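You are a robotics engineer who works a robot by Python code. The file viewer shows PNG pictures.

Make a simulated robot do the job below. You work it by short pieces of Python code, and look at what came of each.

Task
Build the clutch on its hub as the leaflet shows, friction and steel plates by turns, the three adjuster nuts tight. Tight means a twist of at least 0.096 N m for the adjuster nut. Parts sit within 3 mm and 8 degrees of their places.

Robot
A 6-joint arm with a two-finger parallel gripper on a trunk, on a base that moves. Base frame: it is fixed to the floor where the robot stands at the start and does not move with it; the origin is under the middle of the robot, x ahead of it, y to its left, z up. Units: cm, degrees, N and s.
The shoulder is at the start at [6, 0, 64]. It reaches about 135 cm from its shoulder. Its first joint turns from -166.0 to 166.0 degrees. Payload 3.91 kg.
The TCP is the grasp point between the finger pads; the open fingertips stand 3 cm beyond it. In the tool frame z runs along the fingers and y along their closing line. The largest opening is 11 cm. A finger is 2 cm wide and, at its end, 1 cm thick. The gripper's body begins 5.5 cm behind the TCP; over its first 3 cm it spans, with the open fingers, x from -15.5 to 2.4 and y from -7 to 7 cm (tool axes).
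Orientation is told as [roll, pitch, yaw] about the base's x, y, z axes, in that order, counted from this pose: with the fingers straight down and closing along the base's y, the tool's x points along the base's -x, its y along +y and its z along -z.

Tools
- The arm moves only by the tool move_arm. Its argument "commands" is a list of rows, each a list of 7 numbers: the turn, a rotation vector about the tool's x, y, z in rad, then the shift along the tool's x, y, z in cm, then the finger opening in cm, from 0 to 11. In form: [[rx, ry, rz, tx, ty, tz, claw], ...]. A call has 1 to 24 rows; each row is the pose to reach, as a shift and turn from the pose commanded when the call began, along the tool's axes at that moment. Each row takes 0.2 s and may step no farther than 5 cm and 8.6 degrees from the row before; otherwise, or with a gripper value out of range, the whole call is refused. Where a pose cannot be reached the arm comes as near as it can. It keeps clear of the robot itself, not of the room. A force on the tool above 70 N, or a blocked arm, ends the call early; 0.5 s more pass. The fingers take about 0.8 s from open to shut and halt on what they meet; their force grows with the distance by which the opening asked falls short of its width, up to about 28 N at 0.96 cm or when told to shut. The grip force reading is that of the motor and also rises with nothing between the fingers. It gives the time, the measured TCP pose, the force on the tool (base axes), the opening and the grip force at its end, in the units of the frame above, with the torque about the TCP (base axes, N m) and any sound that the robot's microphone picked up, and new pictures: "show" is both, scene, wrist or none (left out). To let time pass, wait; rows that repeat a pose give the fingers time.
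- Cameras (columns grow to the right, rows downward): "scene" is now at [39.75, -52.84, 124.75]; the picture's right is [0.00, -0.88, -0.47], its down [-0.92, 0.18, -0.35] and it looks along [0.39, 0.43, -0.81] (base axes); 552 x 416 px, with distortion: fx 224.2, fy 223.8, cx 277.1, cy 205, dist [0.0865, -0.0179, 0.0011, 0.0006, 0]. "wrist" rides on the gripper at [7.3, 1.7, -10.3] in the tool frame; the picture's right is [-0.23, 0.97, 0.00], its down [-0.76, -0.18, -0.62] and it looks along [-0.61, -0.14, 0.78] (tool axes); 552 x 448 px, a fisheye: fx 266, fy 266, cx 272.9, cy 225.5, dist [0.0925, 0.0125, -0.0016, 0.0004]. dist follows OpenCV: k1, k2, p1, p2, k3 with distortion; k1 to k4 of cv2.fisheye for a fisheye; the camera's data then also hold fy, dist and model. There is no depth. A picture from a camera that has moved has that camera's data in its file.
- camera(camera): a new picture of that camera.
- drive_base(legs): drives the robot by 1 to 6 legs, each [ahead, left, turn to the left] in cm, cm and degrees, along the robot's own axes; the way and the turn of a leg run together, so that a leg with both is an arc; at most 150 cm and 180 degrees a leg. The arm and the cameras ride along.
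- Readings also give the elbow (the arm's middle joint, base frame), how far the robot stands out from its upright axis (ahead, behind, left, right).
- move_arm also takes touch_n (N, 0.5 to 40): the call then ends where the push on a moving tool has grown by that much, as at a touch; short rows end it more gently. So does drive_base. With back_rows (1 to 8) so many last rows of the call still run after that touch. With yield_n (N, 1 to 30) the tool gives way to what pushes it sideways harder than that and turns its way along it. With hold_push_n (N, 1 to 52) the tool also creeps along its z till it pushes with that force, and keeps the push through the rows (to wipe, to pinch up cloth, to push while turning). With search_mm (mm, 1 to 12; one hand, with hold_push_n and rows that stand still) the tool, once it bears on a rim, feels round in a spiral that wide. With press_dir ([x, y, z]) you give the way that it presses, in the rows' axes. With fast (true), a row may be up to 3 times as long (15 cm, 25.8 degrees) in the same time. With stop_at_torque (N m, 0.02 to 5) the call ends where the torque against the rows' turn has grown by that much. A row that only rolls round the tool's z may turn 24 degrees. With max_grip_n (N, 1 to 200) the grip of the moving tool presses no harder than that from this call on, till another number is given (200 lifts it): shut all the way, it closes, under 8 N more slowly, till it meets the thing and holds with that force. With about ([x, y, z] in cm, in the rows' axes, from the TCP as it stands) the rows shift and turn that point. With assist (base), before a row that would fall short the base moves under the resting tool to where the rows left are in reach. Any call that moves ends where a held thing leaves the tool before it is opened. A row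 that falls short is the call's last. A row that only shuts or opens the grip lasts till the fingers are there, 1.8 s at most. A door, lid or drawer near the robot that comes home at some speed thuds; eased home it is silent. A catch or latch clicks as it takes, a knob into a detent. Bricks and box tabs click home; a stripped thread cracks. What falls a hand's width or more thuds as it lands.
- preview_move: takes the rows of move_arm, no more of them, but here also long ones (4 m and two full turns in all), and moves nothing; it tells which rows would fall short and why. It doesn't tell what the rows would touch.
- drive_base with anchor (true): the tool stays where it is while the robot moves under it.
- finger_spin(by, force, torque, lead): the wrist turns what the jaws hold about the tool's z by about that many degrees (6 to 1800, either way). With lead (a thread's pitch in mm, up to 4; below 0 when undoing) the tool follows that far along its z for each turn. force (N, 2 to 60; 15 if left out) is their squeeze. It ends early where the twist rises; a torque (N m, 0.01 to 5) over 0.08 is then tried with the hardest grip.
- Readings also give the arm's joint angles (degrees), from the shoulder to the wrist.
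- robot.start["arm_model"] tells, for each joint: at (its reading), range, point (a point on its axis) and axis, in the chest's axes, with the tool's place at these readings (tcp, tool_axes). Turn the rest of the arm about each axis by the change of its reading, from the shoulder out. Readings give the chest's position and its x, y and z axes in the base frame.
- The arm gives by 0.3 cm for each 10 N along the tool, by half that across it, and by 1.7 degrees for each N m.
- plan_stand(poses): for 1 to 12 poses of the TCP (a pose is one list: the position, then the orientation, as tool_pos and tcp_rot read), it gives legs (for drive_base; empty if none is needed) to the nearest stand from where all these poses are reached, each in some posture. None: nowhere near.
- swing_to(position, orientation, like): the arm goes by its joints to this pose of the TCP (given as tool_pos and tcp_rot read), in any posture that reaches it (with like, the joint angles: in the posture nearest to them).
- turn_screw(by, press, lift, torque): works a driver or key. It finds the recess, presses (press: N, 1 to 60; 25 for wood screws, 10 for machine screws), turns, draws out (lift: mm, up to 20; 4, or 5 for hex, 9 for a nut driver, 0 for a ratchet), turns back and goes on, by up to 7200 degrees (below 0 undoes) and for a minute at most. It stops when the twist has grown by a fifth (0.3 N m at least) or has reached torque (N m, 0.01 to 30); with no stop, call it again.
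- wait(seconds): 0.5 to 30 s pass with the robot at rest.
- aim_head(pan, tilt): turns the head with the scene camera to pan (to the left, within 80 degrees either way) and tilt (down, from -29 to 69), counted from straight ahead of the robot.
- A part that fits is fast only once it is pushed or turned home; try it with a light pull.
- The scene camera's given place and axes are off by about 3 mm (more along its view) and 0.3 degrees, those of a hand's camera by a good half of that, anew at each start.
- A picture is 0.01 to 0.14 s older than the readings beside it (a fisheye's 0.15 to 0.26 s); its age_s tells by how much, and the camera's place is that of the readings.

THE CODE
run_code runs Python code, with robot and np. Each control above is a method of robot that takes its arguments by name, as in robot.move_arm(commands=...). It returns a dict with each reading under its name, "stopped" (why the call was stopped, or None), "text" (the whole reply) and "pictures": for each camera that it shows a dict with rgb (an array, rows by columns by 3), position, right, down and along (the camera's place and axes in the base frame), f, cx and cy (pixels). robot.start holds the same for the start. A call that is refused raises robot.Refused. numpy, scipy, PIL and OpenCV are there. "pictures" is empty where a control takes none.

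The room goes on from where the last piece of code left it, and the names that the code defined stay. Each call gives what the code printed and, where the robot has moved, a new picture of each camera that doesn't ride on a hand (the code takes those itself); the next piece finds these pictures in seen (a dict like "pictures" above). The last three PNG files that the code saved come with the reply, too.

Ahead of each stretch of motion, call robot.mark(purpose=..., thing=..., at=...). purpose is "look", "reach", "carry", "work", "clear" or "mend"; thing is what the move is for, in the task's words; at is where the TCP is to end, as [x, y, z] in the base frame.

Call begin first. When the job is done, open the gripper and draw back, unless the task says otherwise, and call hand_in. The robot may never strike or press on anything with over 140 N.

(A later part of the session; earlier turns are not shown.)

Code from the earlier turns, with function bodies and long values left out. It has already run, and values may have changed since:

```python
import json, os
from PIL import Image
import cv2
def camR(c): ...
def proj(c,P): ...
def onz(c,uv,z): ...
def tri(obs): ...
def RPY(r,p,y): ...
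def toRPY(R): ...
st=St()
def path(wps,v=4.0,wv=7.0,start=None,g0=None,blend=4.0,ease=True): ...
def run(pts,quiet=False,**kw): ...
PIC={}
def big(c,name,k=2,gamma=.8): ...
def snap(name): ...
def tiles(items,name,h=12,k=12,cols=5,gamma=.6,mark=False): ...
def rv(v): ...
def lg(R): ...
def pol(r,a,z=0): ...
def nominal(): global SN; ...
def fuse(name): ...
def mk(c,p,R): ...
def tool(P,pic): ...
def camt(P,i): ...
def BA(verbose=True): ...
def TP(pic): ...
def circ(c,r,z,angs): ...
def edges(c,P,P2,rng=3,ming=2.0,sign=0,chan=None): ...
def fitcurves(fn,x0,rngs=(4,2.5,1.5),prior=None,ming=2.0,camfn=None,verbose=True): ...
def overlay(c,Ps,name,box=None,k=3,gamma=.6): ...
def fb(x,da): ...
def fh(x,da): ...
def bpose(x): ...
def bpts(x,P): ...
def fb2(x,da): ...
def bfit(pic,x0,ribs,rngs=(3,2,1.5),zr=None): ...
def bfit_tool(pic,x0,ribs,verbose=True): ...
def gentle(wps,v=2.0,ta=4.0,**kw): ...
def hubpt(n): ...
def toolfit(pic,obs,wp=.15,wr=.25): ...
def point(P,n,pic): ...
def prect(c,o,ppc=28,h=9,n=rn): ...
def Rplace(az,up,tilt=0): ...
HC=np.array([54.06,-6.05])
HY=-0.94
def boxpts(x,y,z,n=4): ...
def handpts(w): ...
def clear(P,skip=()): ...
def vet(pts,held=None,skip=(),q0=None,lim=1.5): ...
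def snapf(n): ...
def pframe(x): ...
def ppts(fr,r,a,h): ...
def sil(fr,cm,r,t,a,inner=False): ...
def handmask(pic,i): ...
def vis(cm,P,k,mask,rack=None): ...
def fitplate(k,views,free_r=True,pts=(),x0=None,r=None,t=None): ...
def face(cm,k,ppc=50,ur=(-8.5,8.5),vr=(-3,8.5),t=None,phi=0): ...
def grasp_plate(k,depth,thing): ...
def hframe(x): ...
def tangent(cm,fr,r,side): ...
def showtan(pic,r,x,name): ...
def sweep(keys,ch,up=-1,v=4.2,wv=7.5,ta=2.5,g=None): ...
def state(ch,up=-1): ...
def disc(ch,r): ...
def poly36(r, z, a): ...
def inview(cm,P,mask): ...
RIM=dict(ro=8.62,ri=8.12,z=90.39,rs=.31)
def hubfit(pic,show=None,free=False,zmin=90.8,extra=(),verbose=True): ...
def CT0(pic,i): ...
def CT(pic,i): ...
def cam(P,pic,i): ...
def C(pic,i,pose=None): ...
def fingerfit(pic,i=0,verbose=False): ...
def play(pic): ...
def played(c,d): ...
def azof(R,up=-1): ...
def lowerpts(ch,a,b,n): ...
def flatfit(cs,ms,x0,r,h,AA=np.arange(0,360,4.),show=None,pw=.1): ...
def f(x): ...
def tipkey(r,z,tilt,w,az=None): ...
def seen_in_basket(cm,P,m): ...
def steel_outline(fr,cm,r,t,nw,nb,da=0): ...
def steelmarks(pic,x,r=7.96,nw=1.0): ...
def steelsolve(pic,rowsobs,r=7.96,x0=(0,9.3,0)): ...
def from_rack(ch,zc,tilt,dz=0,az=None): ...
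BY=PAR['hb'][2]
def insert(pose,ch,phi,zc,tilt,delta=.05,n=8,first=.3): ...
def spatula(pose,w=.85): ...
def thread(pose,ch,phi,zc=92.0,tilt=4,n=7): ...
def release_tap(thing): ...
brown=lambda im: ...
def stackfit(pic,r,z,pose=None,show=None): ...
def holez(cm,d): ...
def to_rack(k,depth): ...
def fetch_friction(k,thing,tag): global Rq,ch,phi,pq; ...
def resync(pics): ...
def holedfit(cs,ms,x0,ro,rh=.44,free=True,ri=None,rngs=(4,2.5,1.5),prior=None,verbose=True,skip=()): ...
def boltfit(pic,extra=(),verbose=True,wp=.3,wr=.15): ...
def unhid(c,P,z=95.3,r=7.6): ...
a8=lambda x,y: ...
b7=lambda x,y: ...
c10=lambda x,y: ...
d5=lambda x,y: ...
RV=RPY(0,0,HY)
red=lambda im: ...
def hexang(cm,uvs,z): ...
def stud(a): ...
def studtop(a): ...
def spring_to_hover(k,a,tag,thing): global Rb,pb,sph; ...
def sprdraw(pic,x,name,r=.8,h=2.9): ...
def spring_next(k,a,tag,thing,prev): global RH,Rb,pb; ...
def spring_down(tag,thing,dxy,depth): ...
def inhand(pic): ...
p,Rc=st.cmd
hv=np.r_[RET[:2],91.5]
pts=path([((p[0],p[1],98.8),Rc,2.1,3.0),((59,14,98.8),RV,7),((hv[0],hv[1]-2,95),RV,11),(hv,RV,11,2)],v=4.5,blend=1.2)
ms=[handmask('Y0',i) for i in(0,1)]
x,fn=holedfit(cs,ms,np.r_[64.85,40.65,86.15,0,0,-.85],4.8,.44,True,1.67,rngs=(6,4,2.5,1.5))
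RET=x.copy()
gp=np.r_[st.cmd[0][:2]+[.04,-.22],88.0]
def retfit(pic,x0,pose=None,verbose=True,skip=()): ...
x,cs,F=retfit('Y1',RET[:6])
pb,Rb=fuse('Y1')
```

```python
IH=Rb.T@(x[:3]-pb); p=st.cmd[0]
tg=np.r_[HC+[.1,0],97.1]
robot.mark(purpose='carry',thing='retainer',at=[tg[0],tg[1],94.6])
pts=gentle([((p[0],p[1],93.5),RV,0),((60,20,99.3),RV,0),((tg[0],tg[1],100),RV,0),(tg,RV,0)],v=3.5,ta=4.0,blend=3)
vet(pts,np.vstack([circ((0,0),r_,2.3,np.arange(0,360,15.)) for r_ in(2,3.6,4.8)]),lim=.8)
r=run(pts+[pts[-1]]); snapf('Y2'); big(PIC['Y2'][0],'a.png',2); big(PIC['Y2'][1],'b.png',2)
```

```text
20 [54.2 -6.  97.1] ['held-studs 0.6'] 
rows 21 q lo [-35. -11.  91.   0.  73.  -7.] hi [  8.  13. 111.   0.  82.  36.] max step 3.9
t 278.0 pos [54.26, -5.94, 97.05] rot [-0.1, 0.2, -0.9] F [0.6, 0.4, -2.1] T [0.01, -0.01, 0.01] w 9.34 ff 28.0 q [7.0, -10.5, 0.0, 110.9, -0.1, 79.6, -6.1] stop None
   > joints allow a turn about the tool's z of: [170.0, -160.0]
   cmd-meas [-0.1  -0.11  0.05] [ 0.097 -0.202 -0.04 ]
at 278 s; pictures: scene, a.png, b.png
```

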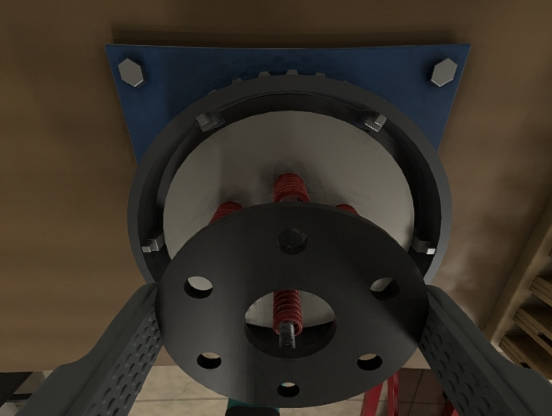

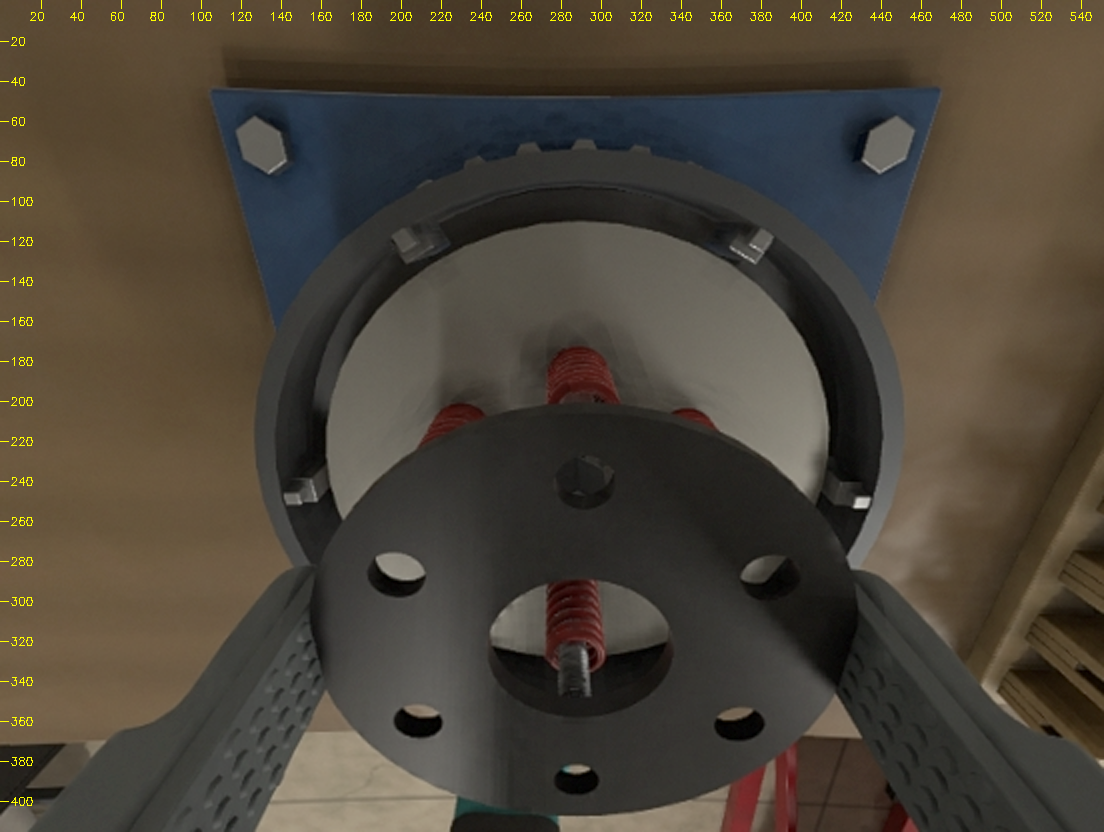

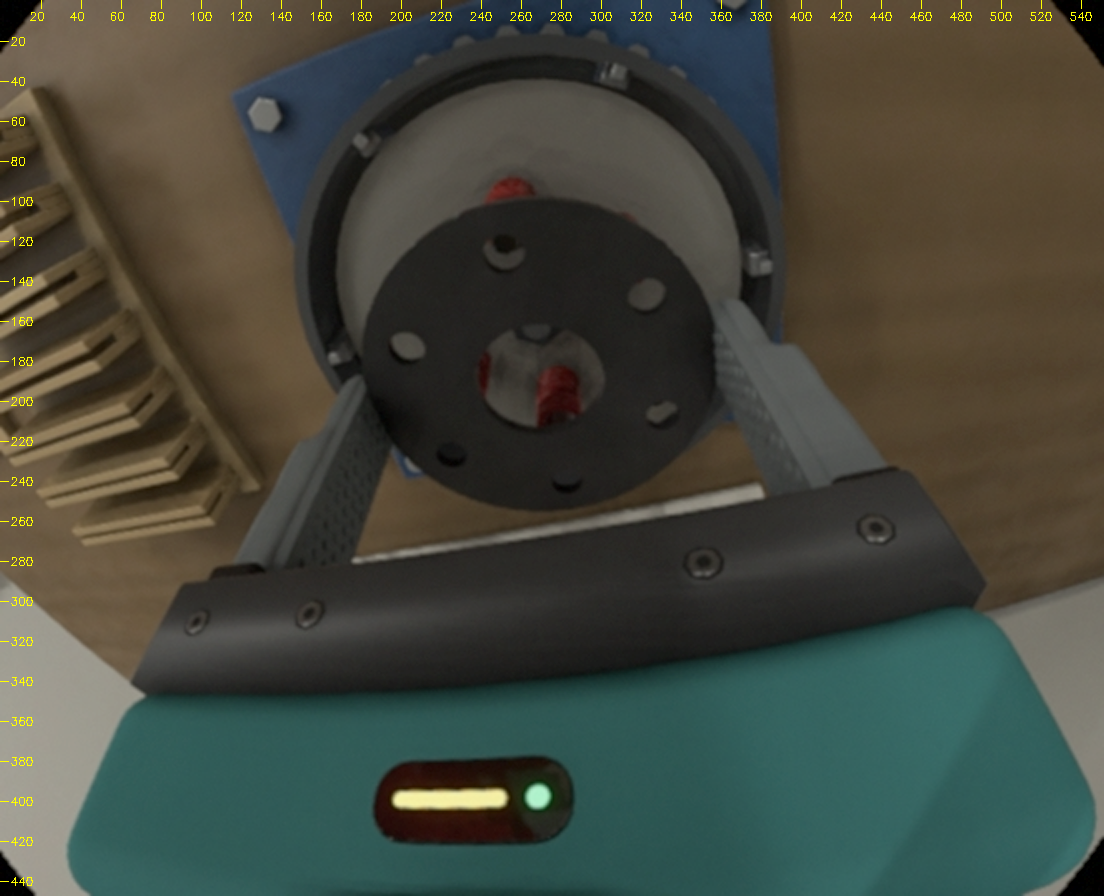

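```python
pf,Rf=fuse('Y2'); p2,R2=boltfit('Y2'); print('fused',pf,toRPY(Rf),'bolts',p2,toRPY(R2))
x,cs,F=retfit('Y2',np.r_[pf+Rf@IH,0,0,HY],(pf,Rf)); print(x, 'in hand',Rf.T@(x[:3]-pf))
```

```text
n/mad [(18, 18, 0.13), (18, 18, 0.13), (18, 18, 0.3)]
boltfit shift [ 0.106  0.004  0.06   0.002  0.485 -0.028]
fused [54.22  -5.974 97.079] [-0.121  0.189 -0.918] bolts [54.327 -5.97  97.138] [-0.127  0.673 -0.946]
n/mad [(57, 68, 0.16), (16, 18, 0.79), (18, 18, 0.63), (17, 18, 0.32), (17, 18, 0.25), (17, 18, 0.29), (18, 18, 0.47), (44, 45, 0.23), (64, 68, 0.44), (10, 18, 0.21), (16, 18, 0.31), (11, 18, 0.43), (10, 18, 0.5), (14, 18, 0.55), (17, 18, 0.65), (30, 45, 0.27)]
[54.106 -5.988 95.168 -0.107  0.166 -0.901] in hand [ 0.107 -0.012  1.911]
at 278 s; pictures: none, as the robot has not moved
```

```python
hm0=handmask
def hm1(pic,i):
    m=hm0(pic,i); uv=proj(CT(pic,i),np.vstack([circ(IH[:2],5.0,z,np.arange(0,360,10.)) for z in(1.9,2.3)])); cv2.fillConvexPoly(m,cv2.convexHull(uv.astype(np.int32)),1); return m
handmask=hm1
p1,R1=hubfit('Y2',zmin=92.4); handmask=hm0
print(p1,toRPY(R1))
for nm,(p_,R_) in dict(rim=(p1,R1),bolts=(p2,R2),fused=(pf,Rf)).items(): print(nm,p_+R_@IH-np.r_[HC,0])
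```

```text
n/mad [(78, 82, 0.32), (60, 80, 0.42), (81, 83, 0.37), (64, 78, 0.29)]
hubfit shift [ 0.02  -0.1   -0.032  0.492  0.42   0.   ]
[54.24  -6.074 97.047] [ 0.364  0.616 -0.915]
rim [ 0.051 -0.025 95.141]
bolts [ 0.135  0.062 95.233]
fused [ 0.045  0.059 95.172]
at 278 s; pictures: none, as the robot has not moved
```

```python
p=st.cmd[0]+[-.05,-.02,0]
robot.mark(purpose='carry',thing='retainer',at=[p[0],p[1],94.55])
pts=path([((p[0],p[1],96.7),RV,0,.25),((p[0],p[1],94.1),RV,0,.22)],blend=.1,ease=False)
r=run(pts,touch_n=6); snapf('Y3'); big(PIC['Y3'][0],'a.png',2); big(PIC['Y3'][1],'b.png',2)
```

```text
t 281.3 pos [54.23, -5.97, 94.68] rot [-0.1, 0.2, -0.9] F [0.1, -0.1, 1.6] T [0.02, -0.05, -0.02] w 9.34 ff 27.9 q [7.0, -10.2, 0.0, 113.1, -0.1, 77.1, -6.1] stop stopped in row 14: the force on the tool changed by as much as was asked; the commanded pose now lies on the row's line, as far along as the tool got
   > joints allow a turn about the tool's z of: [170.0, -160.0]
   > stopped in row 14: the force on the tool changed by as much as was asked; the commanded pose now lies on the row's line, as far along as the tool got
at 281 s; pictures: scene, a.png, b.png
```

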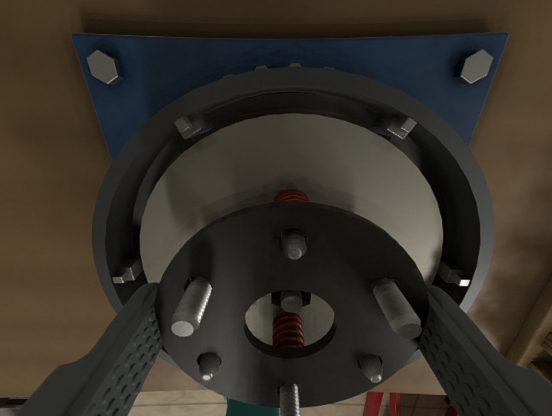

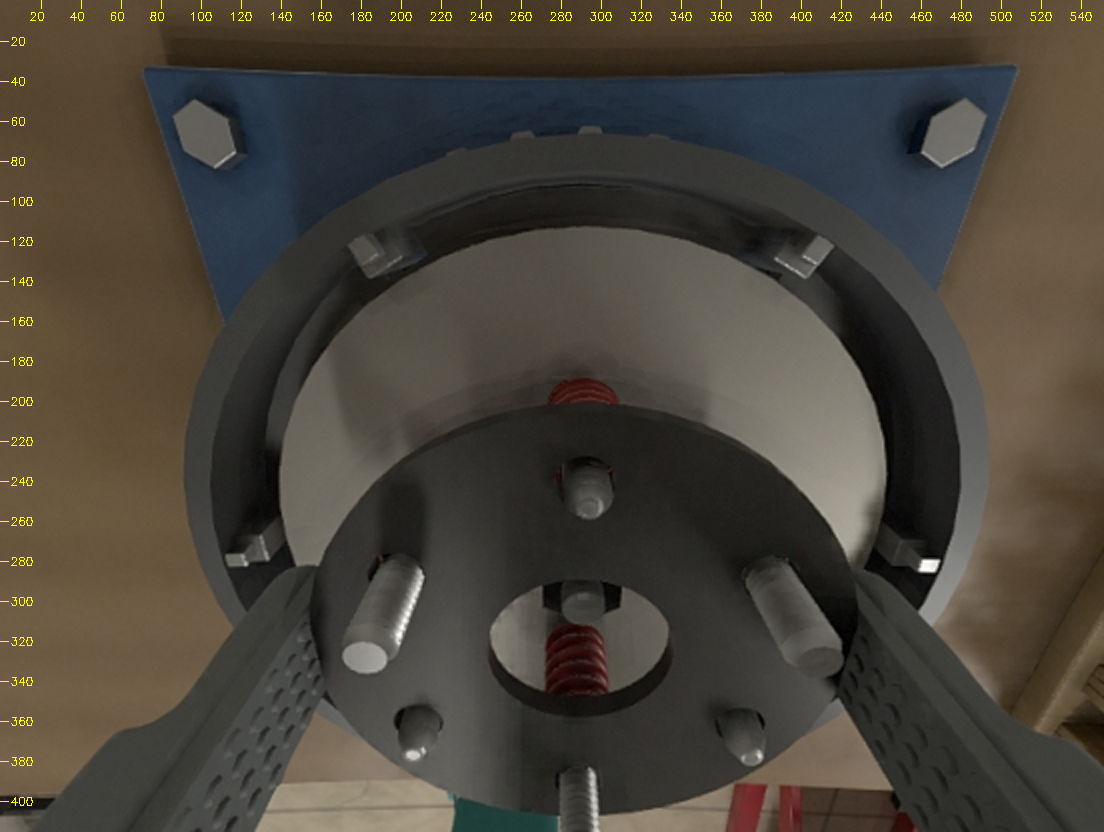

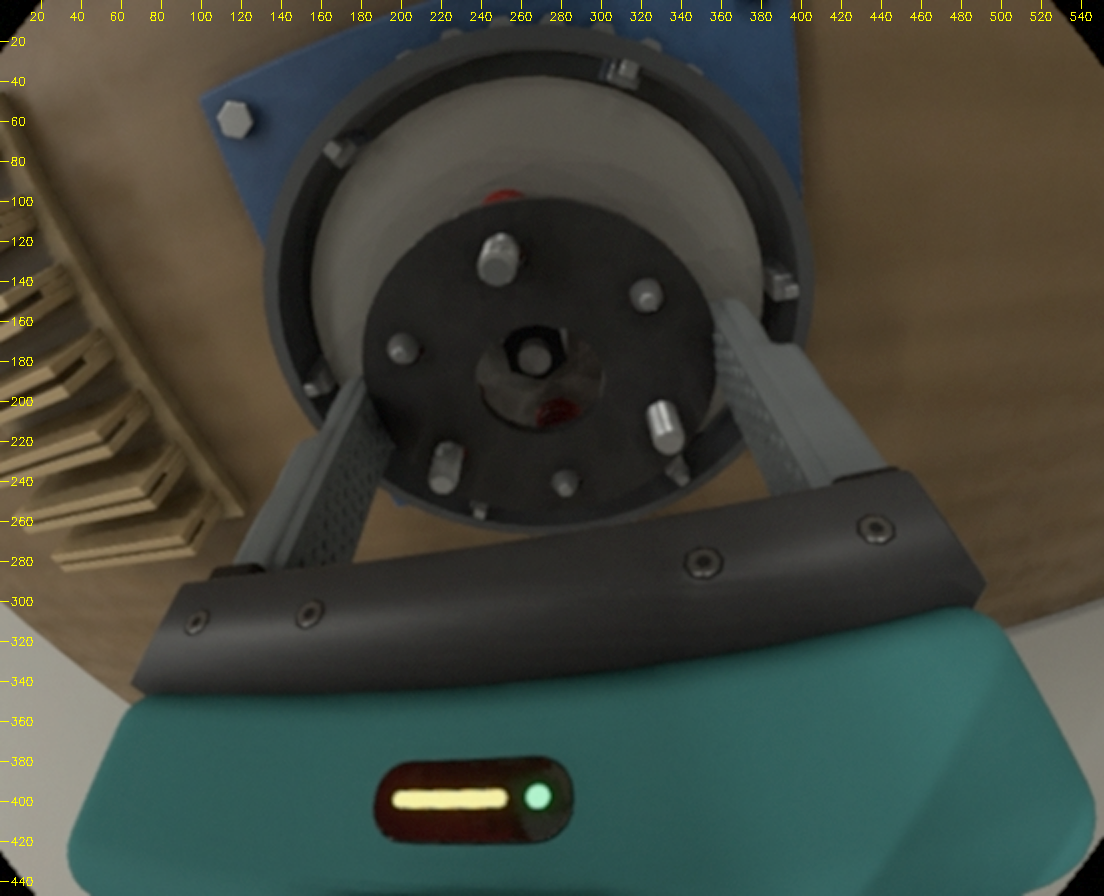

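```python
NUT={1:(np.array([43.10,-47.96]),100.),2:(np.array([44.77,-54.57]),88.4),3:(np.array([52.15,-52.55]),72.3)}
p,Rc=st.cmd
nx,ny=NUT[1]; Rn=RPY(0,0,ny); hv=np.r_[nx,90.6]
pts=path([((p[0],p[1],98.6),Rc,10.6,2.5),((49,-26,98),RPY(0,0,50),6),((hv[0],hv[1]+1.5,93.5),Rn,2.7),(hv,Rn,2.7,1.5)],v=4.5,wv=8,blend=1.2,g0=10.6)
vet(pts,lim=.8)
robot.mark(purpose='clear',thing='retainer',at=[p[0],p[1],98.6])
run([(p,Rc,10.6)],quiet=True); snapf('Y4')
robot.mark(purpose='reach',thing='adjuster nut 1',at=[nx[0],nx[1],88.45])
r=run(pts+[pts[-1]]); snapf('N1a'); big(PIC['N1a'][0],'a.png',2); big(PIC['N1a'][1],'b.png',2)
```

```text
rows 19 q lo [   7.  -11.  104.   -0.   73. -152.] hi [ 52.   2. 113.   0.  81.  -6.] max step 11.5
t 286.3 pos [43.05, -47.9, 90.41] rot [-0.4, -0.1, 100.1] F [0.5, 0.0, -0.2] T [-0.01, 0.0, -0.03] w 2.72 ff 0.1 q [52.4, 2.1, 0.0, 105.4, 0.3, 72.4, -152.5] stop None
   > joints allow a turn about the tool's z of: [320.0, -20.0]
   cmd-meas [ 0.05 -0.06  0.19] [-0.168  0.376 -0.1  ]
at 286 s; pictures: scene, a.png, b.png
```

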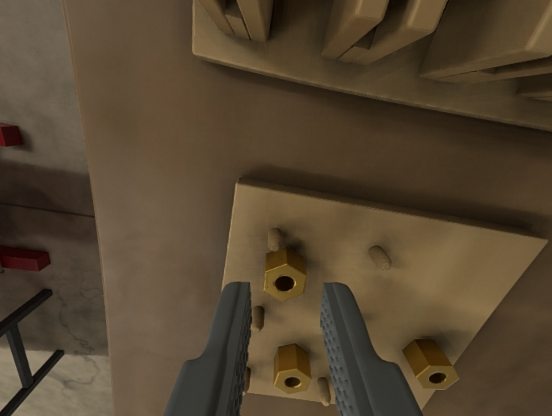

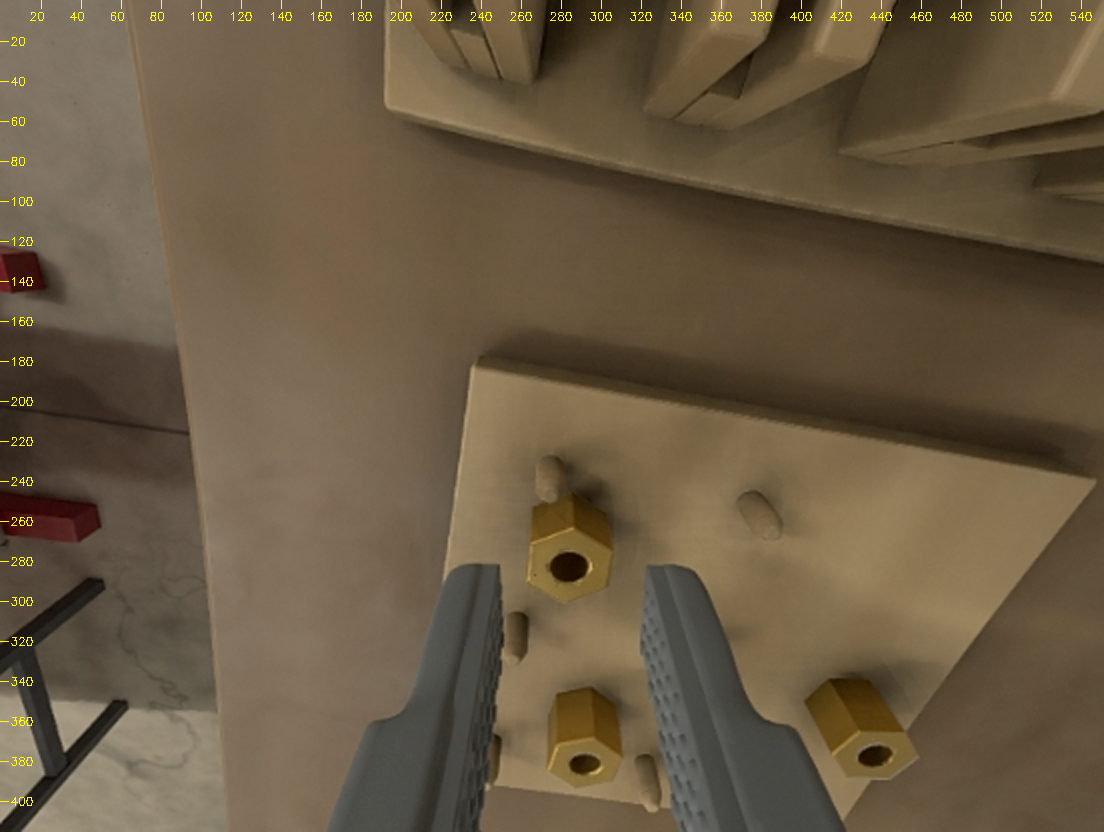

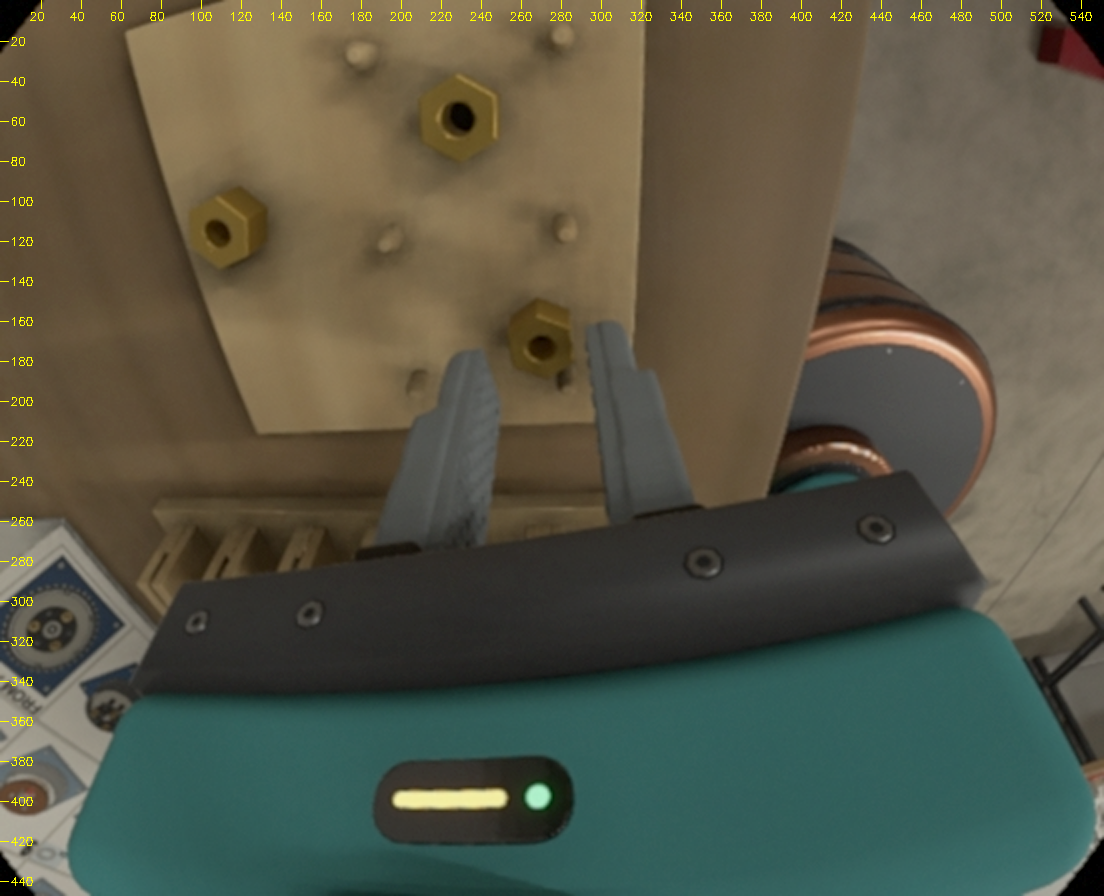

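```python
def yel(im): im=im.astype(np.float32); return 255*(im[...,0]-im[...,2])/(im[...,0]+im[...,2]+20)
def nutfit(cs,ms,x0,free=False,show=None,verbose=False,h=1.4,rn=1.07,rb=.42,up=1):
    """x: centre of top face(3), vertex angle; silhouette by colour and bore by brightness"""
    def cur(x,da,c,c0):
        r_,b_,h_=(x[4],x[5],x[6]) if free else (rn,rb,h)
        V=np.array([x[:3]+pol(r_,x[3]+a)+[0,0,-up*z] for z in(0,h_) for a in range(0,360,60)])
        hull=c0; S=[V[hull[i]]+(V[hull[(i+1)%len(hull)]]-V[hull[i]])*(np.array([.25,.42,.58,.75])[:,None]+da*.1) for i in range(len(hull))]
        return np.vstack(S),circ(x[:2],b_,x[2],np.arange(0,360,15.)+da*5)
    x0=np.r_[x0[:4],[rn,rb,h] if free else []]
    H=[]
    for c in cs:
        V=np.array([x0[:3]+pol(rn,x0[3]+a)+[0,0,-up*z] for z in(0,h) for a in range(0,360,60)]); H.append(cv2.convexHull(proj(c,V).astype(np.float32),returnPoints=False)[:,0])
    sel=[[inview(c,P,m) for P in cur(x0,0,c,hh)] for c,m,hh in zip(cs,ms,H)]
    def fn(x,da):
        o=[]
        for c,hh,ss in zip(cs,H,sel):
            S,B=cur(x,da,c,hh)
            if ss[0].sum()>1: o.append((c,S[ss[0]],0,yel))
            if ss[1].sum()>1: o.append((c,B[ss[1]],0,lambda im:im[...,0]))
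        return o
    x=fitcurves(fn,x0,(5,3,2,1.5),ming=2,verbose=verbose)
    if show:
        it=[]
        for c in cs:
            u=proj(c,x[:3]-[0,0,up*h/2])[0].astype(int); box=(max(u[0]-36,0),max(u[1]-42,0),min(u[0]+36,552),min(u[1]+42,c['rgb'].shape[0]))
            overlay(c,[a[1] for a in fn(x,0) if a[0] is c],'t.png',box,8,.7); t=np.array(Image.open('t.png')); it.append(cv2.copyMakeBorder(t,0,672-t.shape[0],0,0,cv2.BORDER_CONSTANT))
        Image.fromarray(np.hstack(it)).save(show); os.remove('t.png')
    return x
pb,Rb=fuse('N1a'); cs=[C('N1a',i,(pb,Rb)) for i in(0,1)]; ms=[handmask('N1a',i) for i in(0,1)]
P,e=tri([(cs[0],(284,282.5)),(cs[1],(270.5,173))]); print(P,e,pb,toRPY(Rb))
x1=nutfit(cs,ms,np.r_[P,40],True,'a.png',True); print(x1)
P,e=tri([(cs[0],(292.5,381.5)),(cs[1],(228,58))]); x2=nutfit(cs,ms,np.r_[P,28.4],True,'b.png',True); print(P,e,x2)
P,e=tri([(cs[0],(437.5,377)),(cs[1],(108,116))]); x3=nutfit(cs,ms,np.r_[P,12.3],True,'c.png',True); print(P,e,x3)
```

```text
[ 43.01  -47.973  86.378] [array([0.7, 0.1]), array([ 0.5, -0.1])] [ 43.068 -47.911  90.418] [ -0.299  -0.102 100.029]
n/mad [(32, 32, 0.35), (24, 24, 0.21), (23, 25, 0.47), (24, 24, 0.42)]
[ 42.998 -47.962  86.424  35.352   1.091   0.42    1.286]
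n/mad [(32, 32, 0.39), (24, 24, 0.46), (32, 32, 0.26), (24, 24, 0.33)]
[ 44.714 -54.537  86.423] [array([0.3, 0.1]), array([ 0.3, -0.1])] [ 44.691 -54.486  86.442  24.73    1.084   0.406   1.363]
n/mad [(27, 27, 0.4), (24, 24, 0.22), (29, 32, 0.29), (24, 24, 0.24)]
[ 52.078 -52.478  86.432] [array([0.1, 0. ]), array([ 0., -0.])] [ 52.044 -52.479  86.448  11.115   1.048   0.405   1.404]
at 286 s; pictures: a.png, b.png, c.png
```

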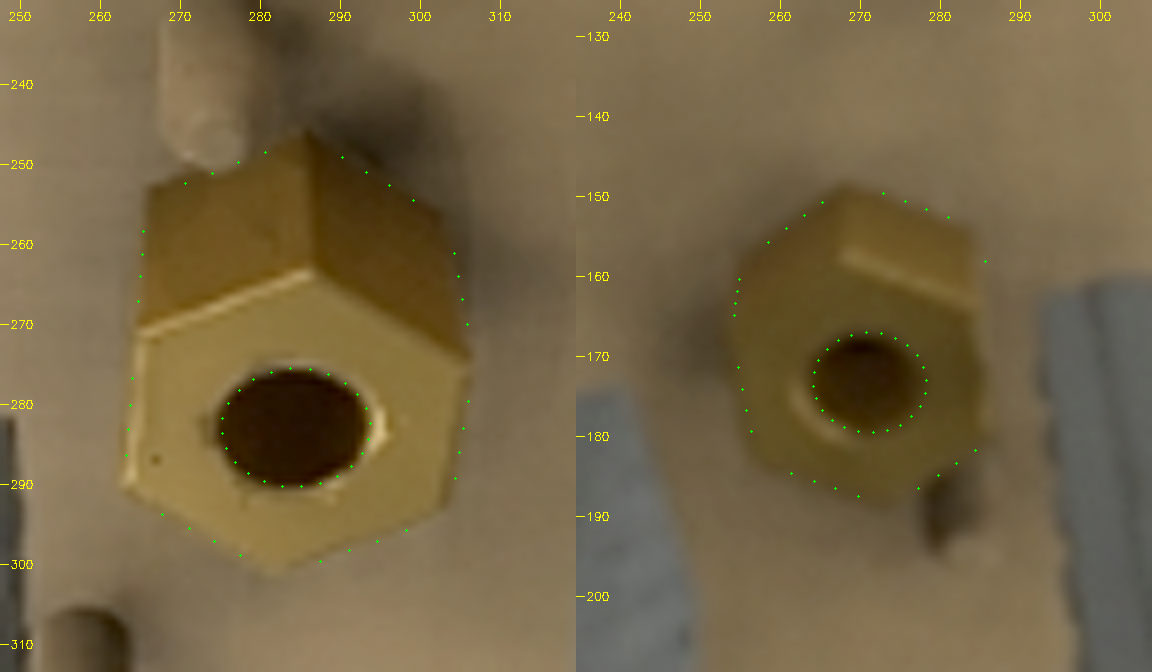

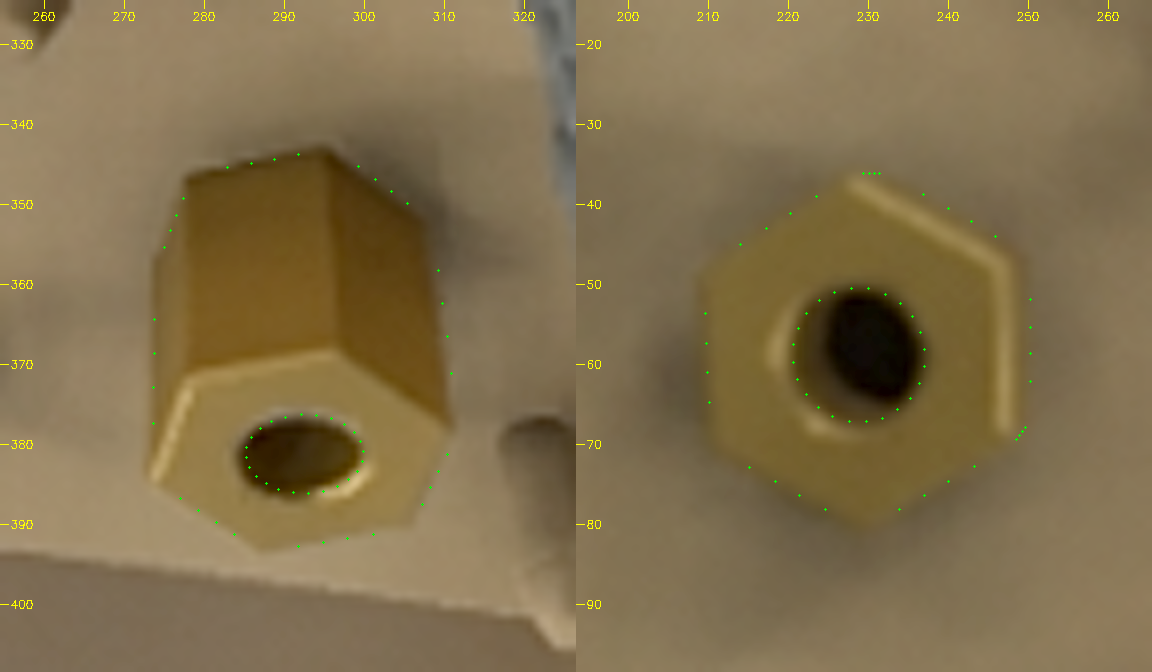

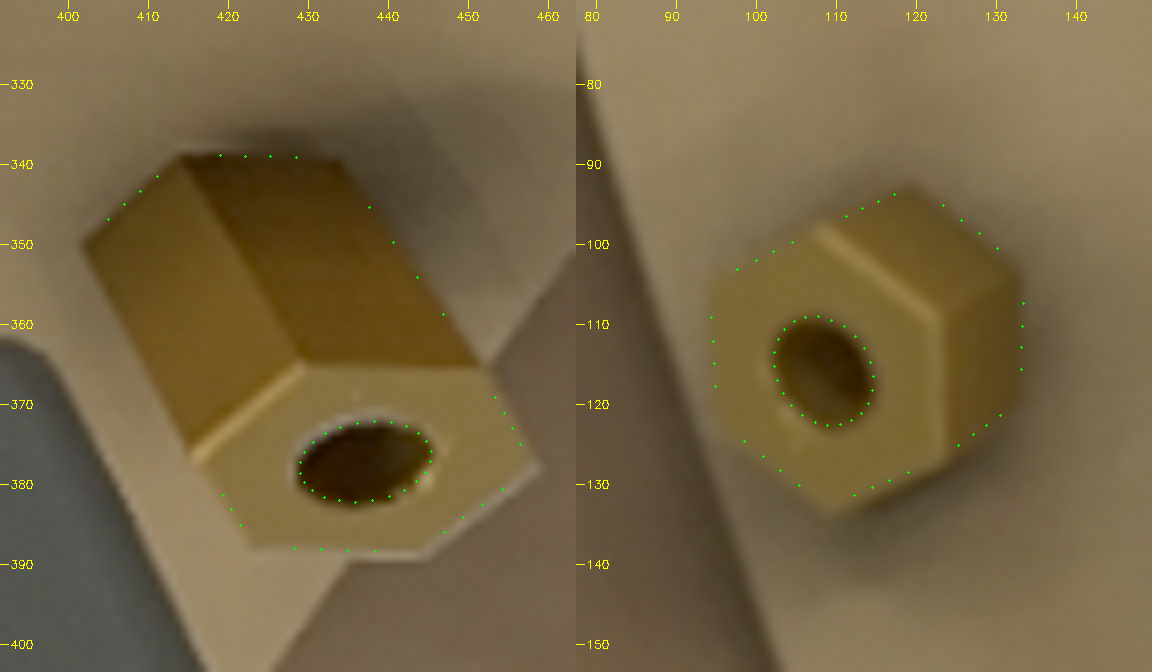

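```python
NUT[2]=(x2[:2]+[.04,-.03],85.); NUT[3]=(x3[:2]+[.04,-.02],71.3)
Rn=RPY(0,0,95.8); gp=np.r_[st.cmd[0][:2]+[-.08,-.03],88.52]
robot.mark(purpose='reach',thing='adjuster nut 1',at=gp.tolist())
r=run(path([((gp[0],gp[1],89.9),Rn,2.7,1.0),(gp,Rn,2.7,1.0)],blend=.2),quiet=True); snapf('N1b')
def nutin(pic,x0=(0,0,2.05,0),show=None,verbose=False):
    cs=[CT(pic,i) for i in(0,1)]; ms=[hm0(pic,i) for i in(0,1)]
    if PIC[pic][0].get('w',cs[0]['w'])<2.1:
        for m,c in zip(ms,cs): cv2.fillConvexPoly(m,cv2.convexHull(proj(c,circ(x0[:2],.62,x0[2],np.arange(0,360,20.))).astype(np.int32)),0)
    return nutfit(cs,ms,np.array(x0,float),False,show,verbose,h=1.37,rn=1.085,rb=.415,up=-1)
print(nutin('N1b',show='a.png',verbose=True))
```

```text
n/mad [(26, 29, 0.26), (24, 24, 0.44), (17, 22, 0.27), (24, 24, 0.16)]
[ 0.041 -0.016  2.088  0.99 ]
at 288 s; pictures: scene, a.png
```

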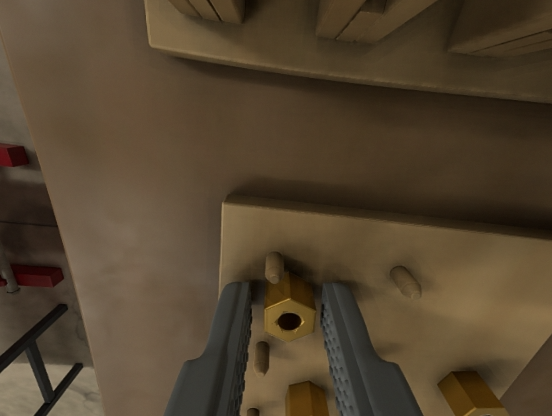

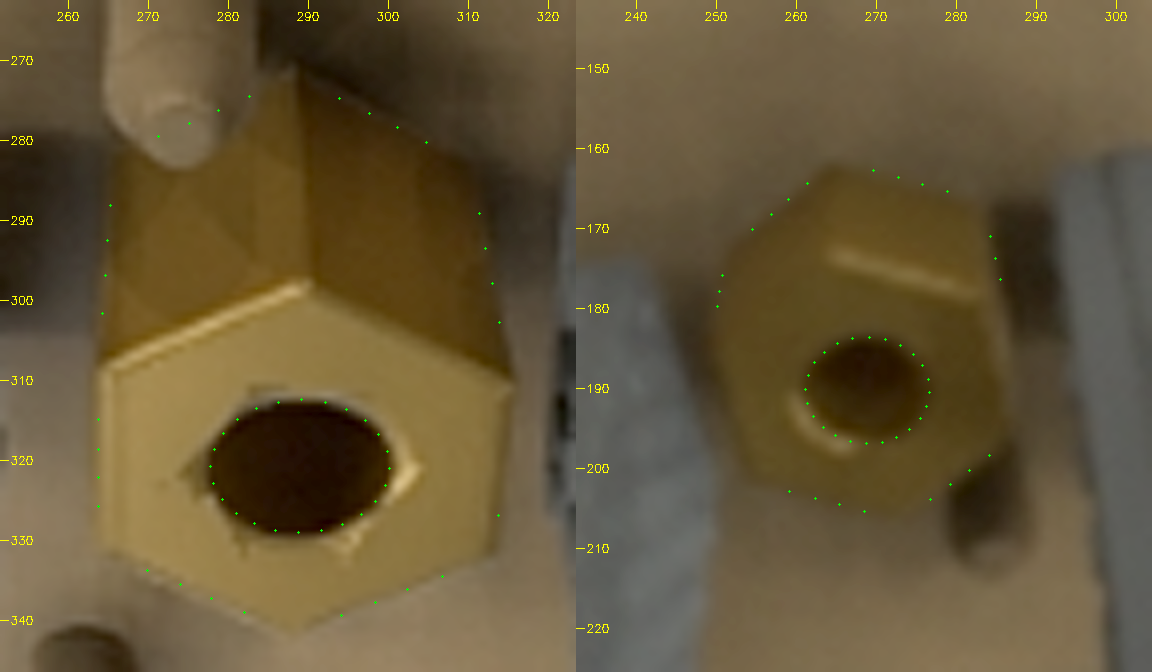

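```python
def nut_carry(tag,a,thing,yaw=150):
    global NI,RH
    gp,Rn=st.cmd
    r=run([(gp,Rn,0)]); snapf(tag+'c'); assert 1.6<st.w<2.0
    RH=RPY(0,0,yaw); tg=np.r_[stud(a),98.25]
    pts=path([(gp+[0,0,4],Rn,0,2.2),(((gp[0]+tg[0])/2,-28,99),rv(.5*lg(RH@Rn.T))@Rn,0),((tg[0],tg[1],101),RH,0),(tg,RH,0,1.0)],v=4.2,blend=4); vet(pts,circ((0,0),1.1,3.5,np.arange(0,360,60.)),lim=.45)
    robot.mark(purpose='carry',thing=thing,at=np.r_[stud(a),97.4].tolist())
    r=run(pts+[pts[-1]]); snapf(tag+'d'); NI=nutin(tag+'d',show='a.png'); print('nut in hand',NI); big(PIC[tag+'d'][0],'b.png',2); big(PIC[tag+'d'][1],'c.png',2)
nut_carry('N1',300,'adjuster nut 1')
```

```text
t 288.5 pos [43.12, -48.07, 88.33] rot [-0.1, -0.3, 96.1] F [0.1, -0.2, 0.4] T [-0.02, 0.03, 0.02] w 1.8 ff 27.9 q [52.5, 2.6, 0.0, 106.9, 0.3, 70.5, -148.5] stop None
   > mean force: [-0.21, 0.16, 0.64]
   > joints allow a turn about the tool's z of: [320.0, -20.0]
   cmd-meas [-0.1   0.08  0.19] [-0.309  0.068 -0.3  ]
rows 17 q lo [  10.   -9.  104.    0.   70. -160.] hi [  52.    3.  108.    0.   83. -148.] max step 4.7
t 292.3 pos [55.83, -9.2, 98.36] rot [-0.4, -0.1, 150.1] F [-0.2, 0.3, 0.2] T [-0.03, 0.01, 0.0] w 1.8 ff 28.1 q [10.6, -8.8, 0.0, 108.0, 0.4, 80.5, -160.7] stop None
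   > joints allow a turn about the tool's z of: [330.0, -10.0]
   cmd-meas [-0.017 -0.006 -0.11 ] [-0.397  0.113 -0.1  ]
nut in hand [-0.003  0.087  1.97   4.682]
at 292 s; pictures: scene, a.png, b.png, c.png
```

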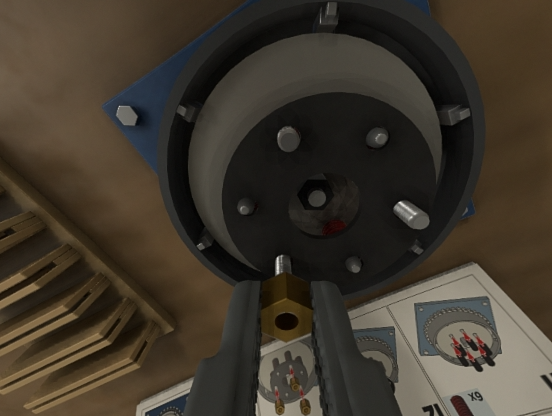

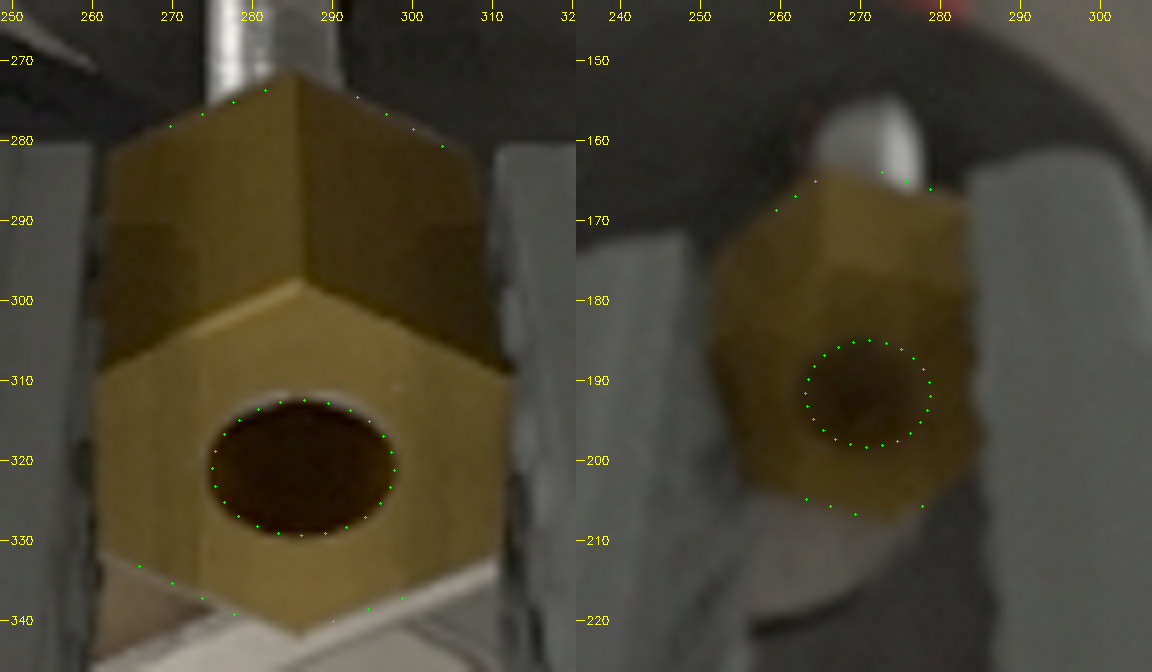

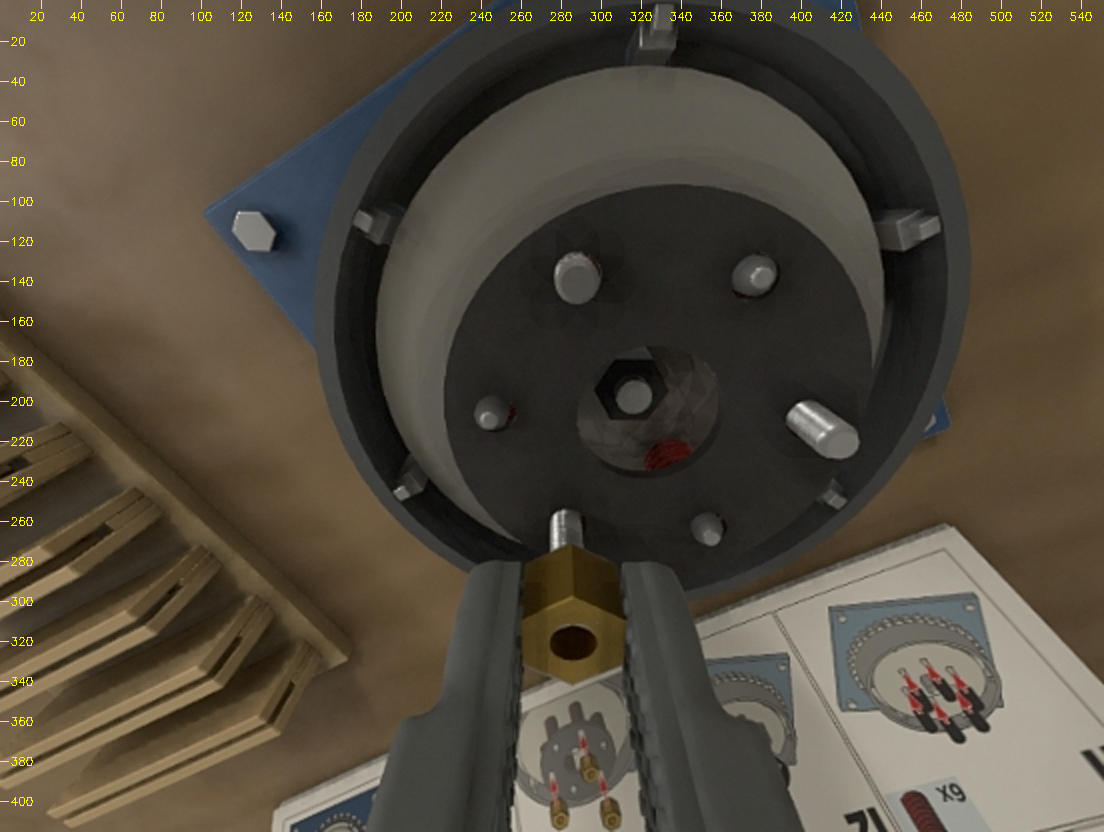

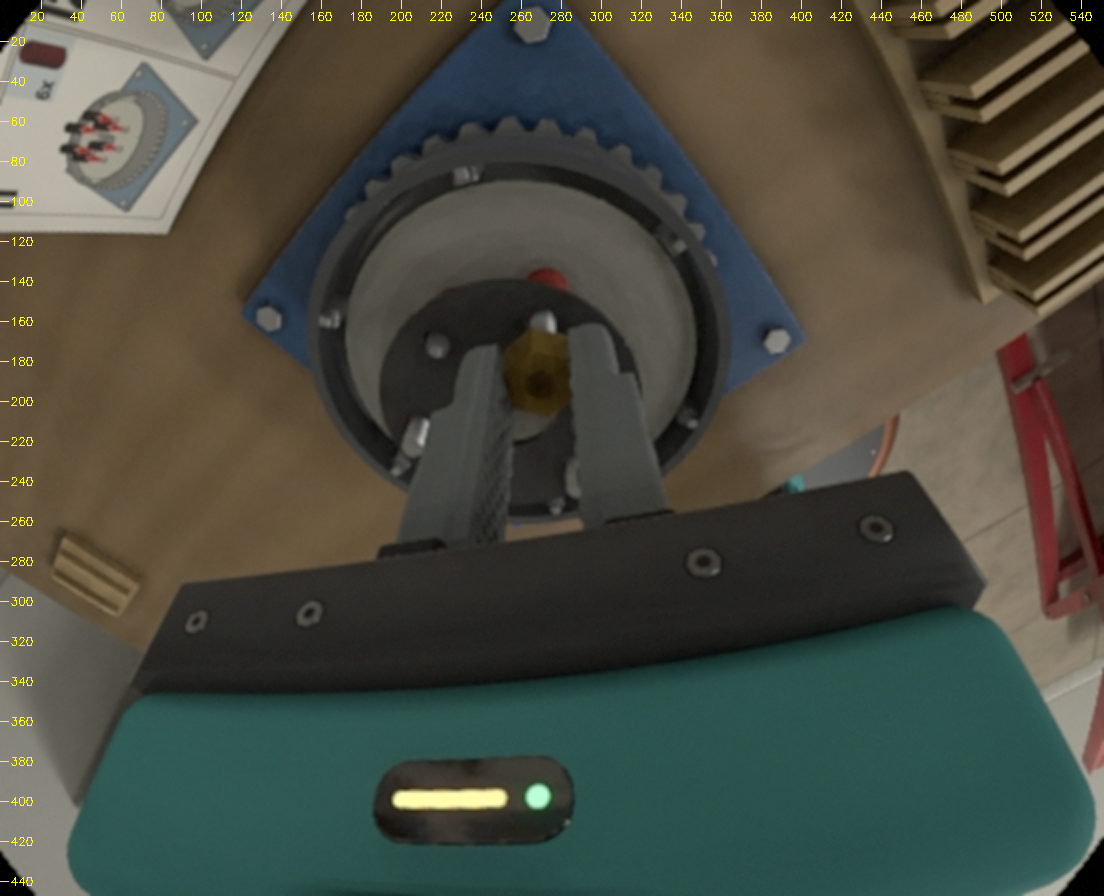

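```python
def hubfit2(pic,show=None,bare=(60,180,300),rz=92.75,verbose=False,nut=None):
    p0,R_=fuse(pic); ct=[CT(pic,0),CT(pic,1)]; ms=[hm0(pic,0),hm0(pic,1)]
    if nut is not None:
        for m,c in zip(ms,ct): cv2.fillConvexPoly(m,cv2.convexHull(proj(c,np.vstack([circ(nut[:2],1.2,nut[2]+z,np.arange(0,360,30.)) for z in(0,1.45)])).astype(np.int32)),1)
    def cams(x): p=p0+x[:3]; R=rv(x[3:6])@R_; return [mk(c,p+R@c['position'],R@camR(c)) for c in ct]
    cs0=cams(np.zeros(6)); AA=np.arange(0,360,2.5)+BY+1.25; zs=np.arange(92.95,93.9,.13)
    mr=[]
    for m,c in zip(ms,cs0):
        m=m.copy(); cv2.fillConvexPoly(m,cv2.convexHull(proj(c,circ(HC,5.0,rz,np.arange(0,360,10.))).astype(np.int32)),1); mr.append(m)
    def curves(x,da):
        o=[]; Rr=rv([x[9],x[10],0]); c3=np.r_[HC+x[6:8],x[8]]
        for cm in cs0:
            L=[poly36(RIM['ro'],RIM['z'],AA+da),poly36(RIM['ri'],RIM['z'],AA+da),c3+circ((0,0),4.786,0,np.arange(0,360,4.)+da)@Rr.T,c3+circ((0,0),1.685,0,np.arange(0,360,10.)+da)@Rr.T]
            for a in bare:
                s=stud(a); d=s-cm['position'][:2]; n=np.array([-d[1],d[0]])/np.linalg.norm(d)
                if np.linalg.norm(d)>3.5:
                    for sg in(1,-1): L.append(np.c_[np.tile(s+sg*x[11]*n,(len(zs),1)),zs+da*.1])
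            o.append(L)
        return o
    x0=np.r_[np.zeros(8),rz,0,0,.38]
    sel=[[inview(cm,P,m1 if j<2 else m) for j,P in enumerate(L)] for cm,m,m1,L in zip(cs0,ms,mr,curves(x0,0))]
    fn=lambda x,da:[(cm,P[s]) for cm,L,SS in zip(cams(x),curves(x,da),sel) for P,s in zip(L,SS) if s.sum()>1]
    pr=lambda x:np.r_[x[:3]/.3,x[3:6]/.15,x[6:8]/.05,x[9:11]/2,(x[11]-.38)/.03]
    x=fitcurves(fn,x0,(5,3,2,1.5),prior=pr,ming=2,verbose=verbose); cs=cams(x)
    if show:
        F=fn(x,0); overlay(cs[0],[a[1] for a in F if a[0]['model']==cs[0]['model']],show,(130,0,500,360),3,.6)
    print('hand',p0+x[:3],'fused',p0,'rot',x[3:6],'retainer off',x[6:8],'z %.2f'%x[8],'tilt',x[9:11],'rs %.3f'%x[11])
    return p0+x[:3],rv(x[3:6])@R_
pb,Rb=hubfit2('N1d','a.png',verbose=True,nut=NI); p2,R2=boltfit('N1d',verbose=False)
nb=NI[:3]+[0,0,1.37]
print('nut bottom - stud',pb+Rb@nb-np.r_[stud(300),94.16],p2+R2@nb-np.r_[stud(300),94.16], toRPY(Rb))
```

```text
n/mad [(102, 104, 0.22), (110, 119, 0.19), (66, 76, 0.09), (23, 36, 0.14), (8, 8, 0.07), (8, 8, 0.05), (4, 4, 0.07), (4, 4, 1.31), (59, 105, 0.27), (81, 103, 0.28), (33, 47, 0.75), (3, 6, 1.14), (8, 8, 0.11)]
hand [55.803 -9.107 98.318] fused [55.764 -9.136 98.351] rot [ 0.486 -0.181  0.694] retainer off [0.077 0.003] z 92.78 tilt [ 0.297 -0.236] rs 0.401
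nut bottom - stud [-0.036  0.073  0.817] [-0.047  0.006  1.066] [ -0.89   -0.107 150.786]
at 292 s; pictures: a.png
```

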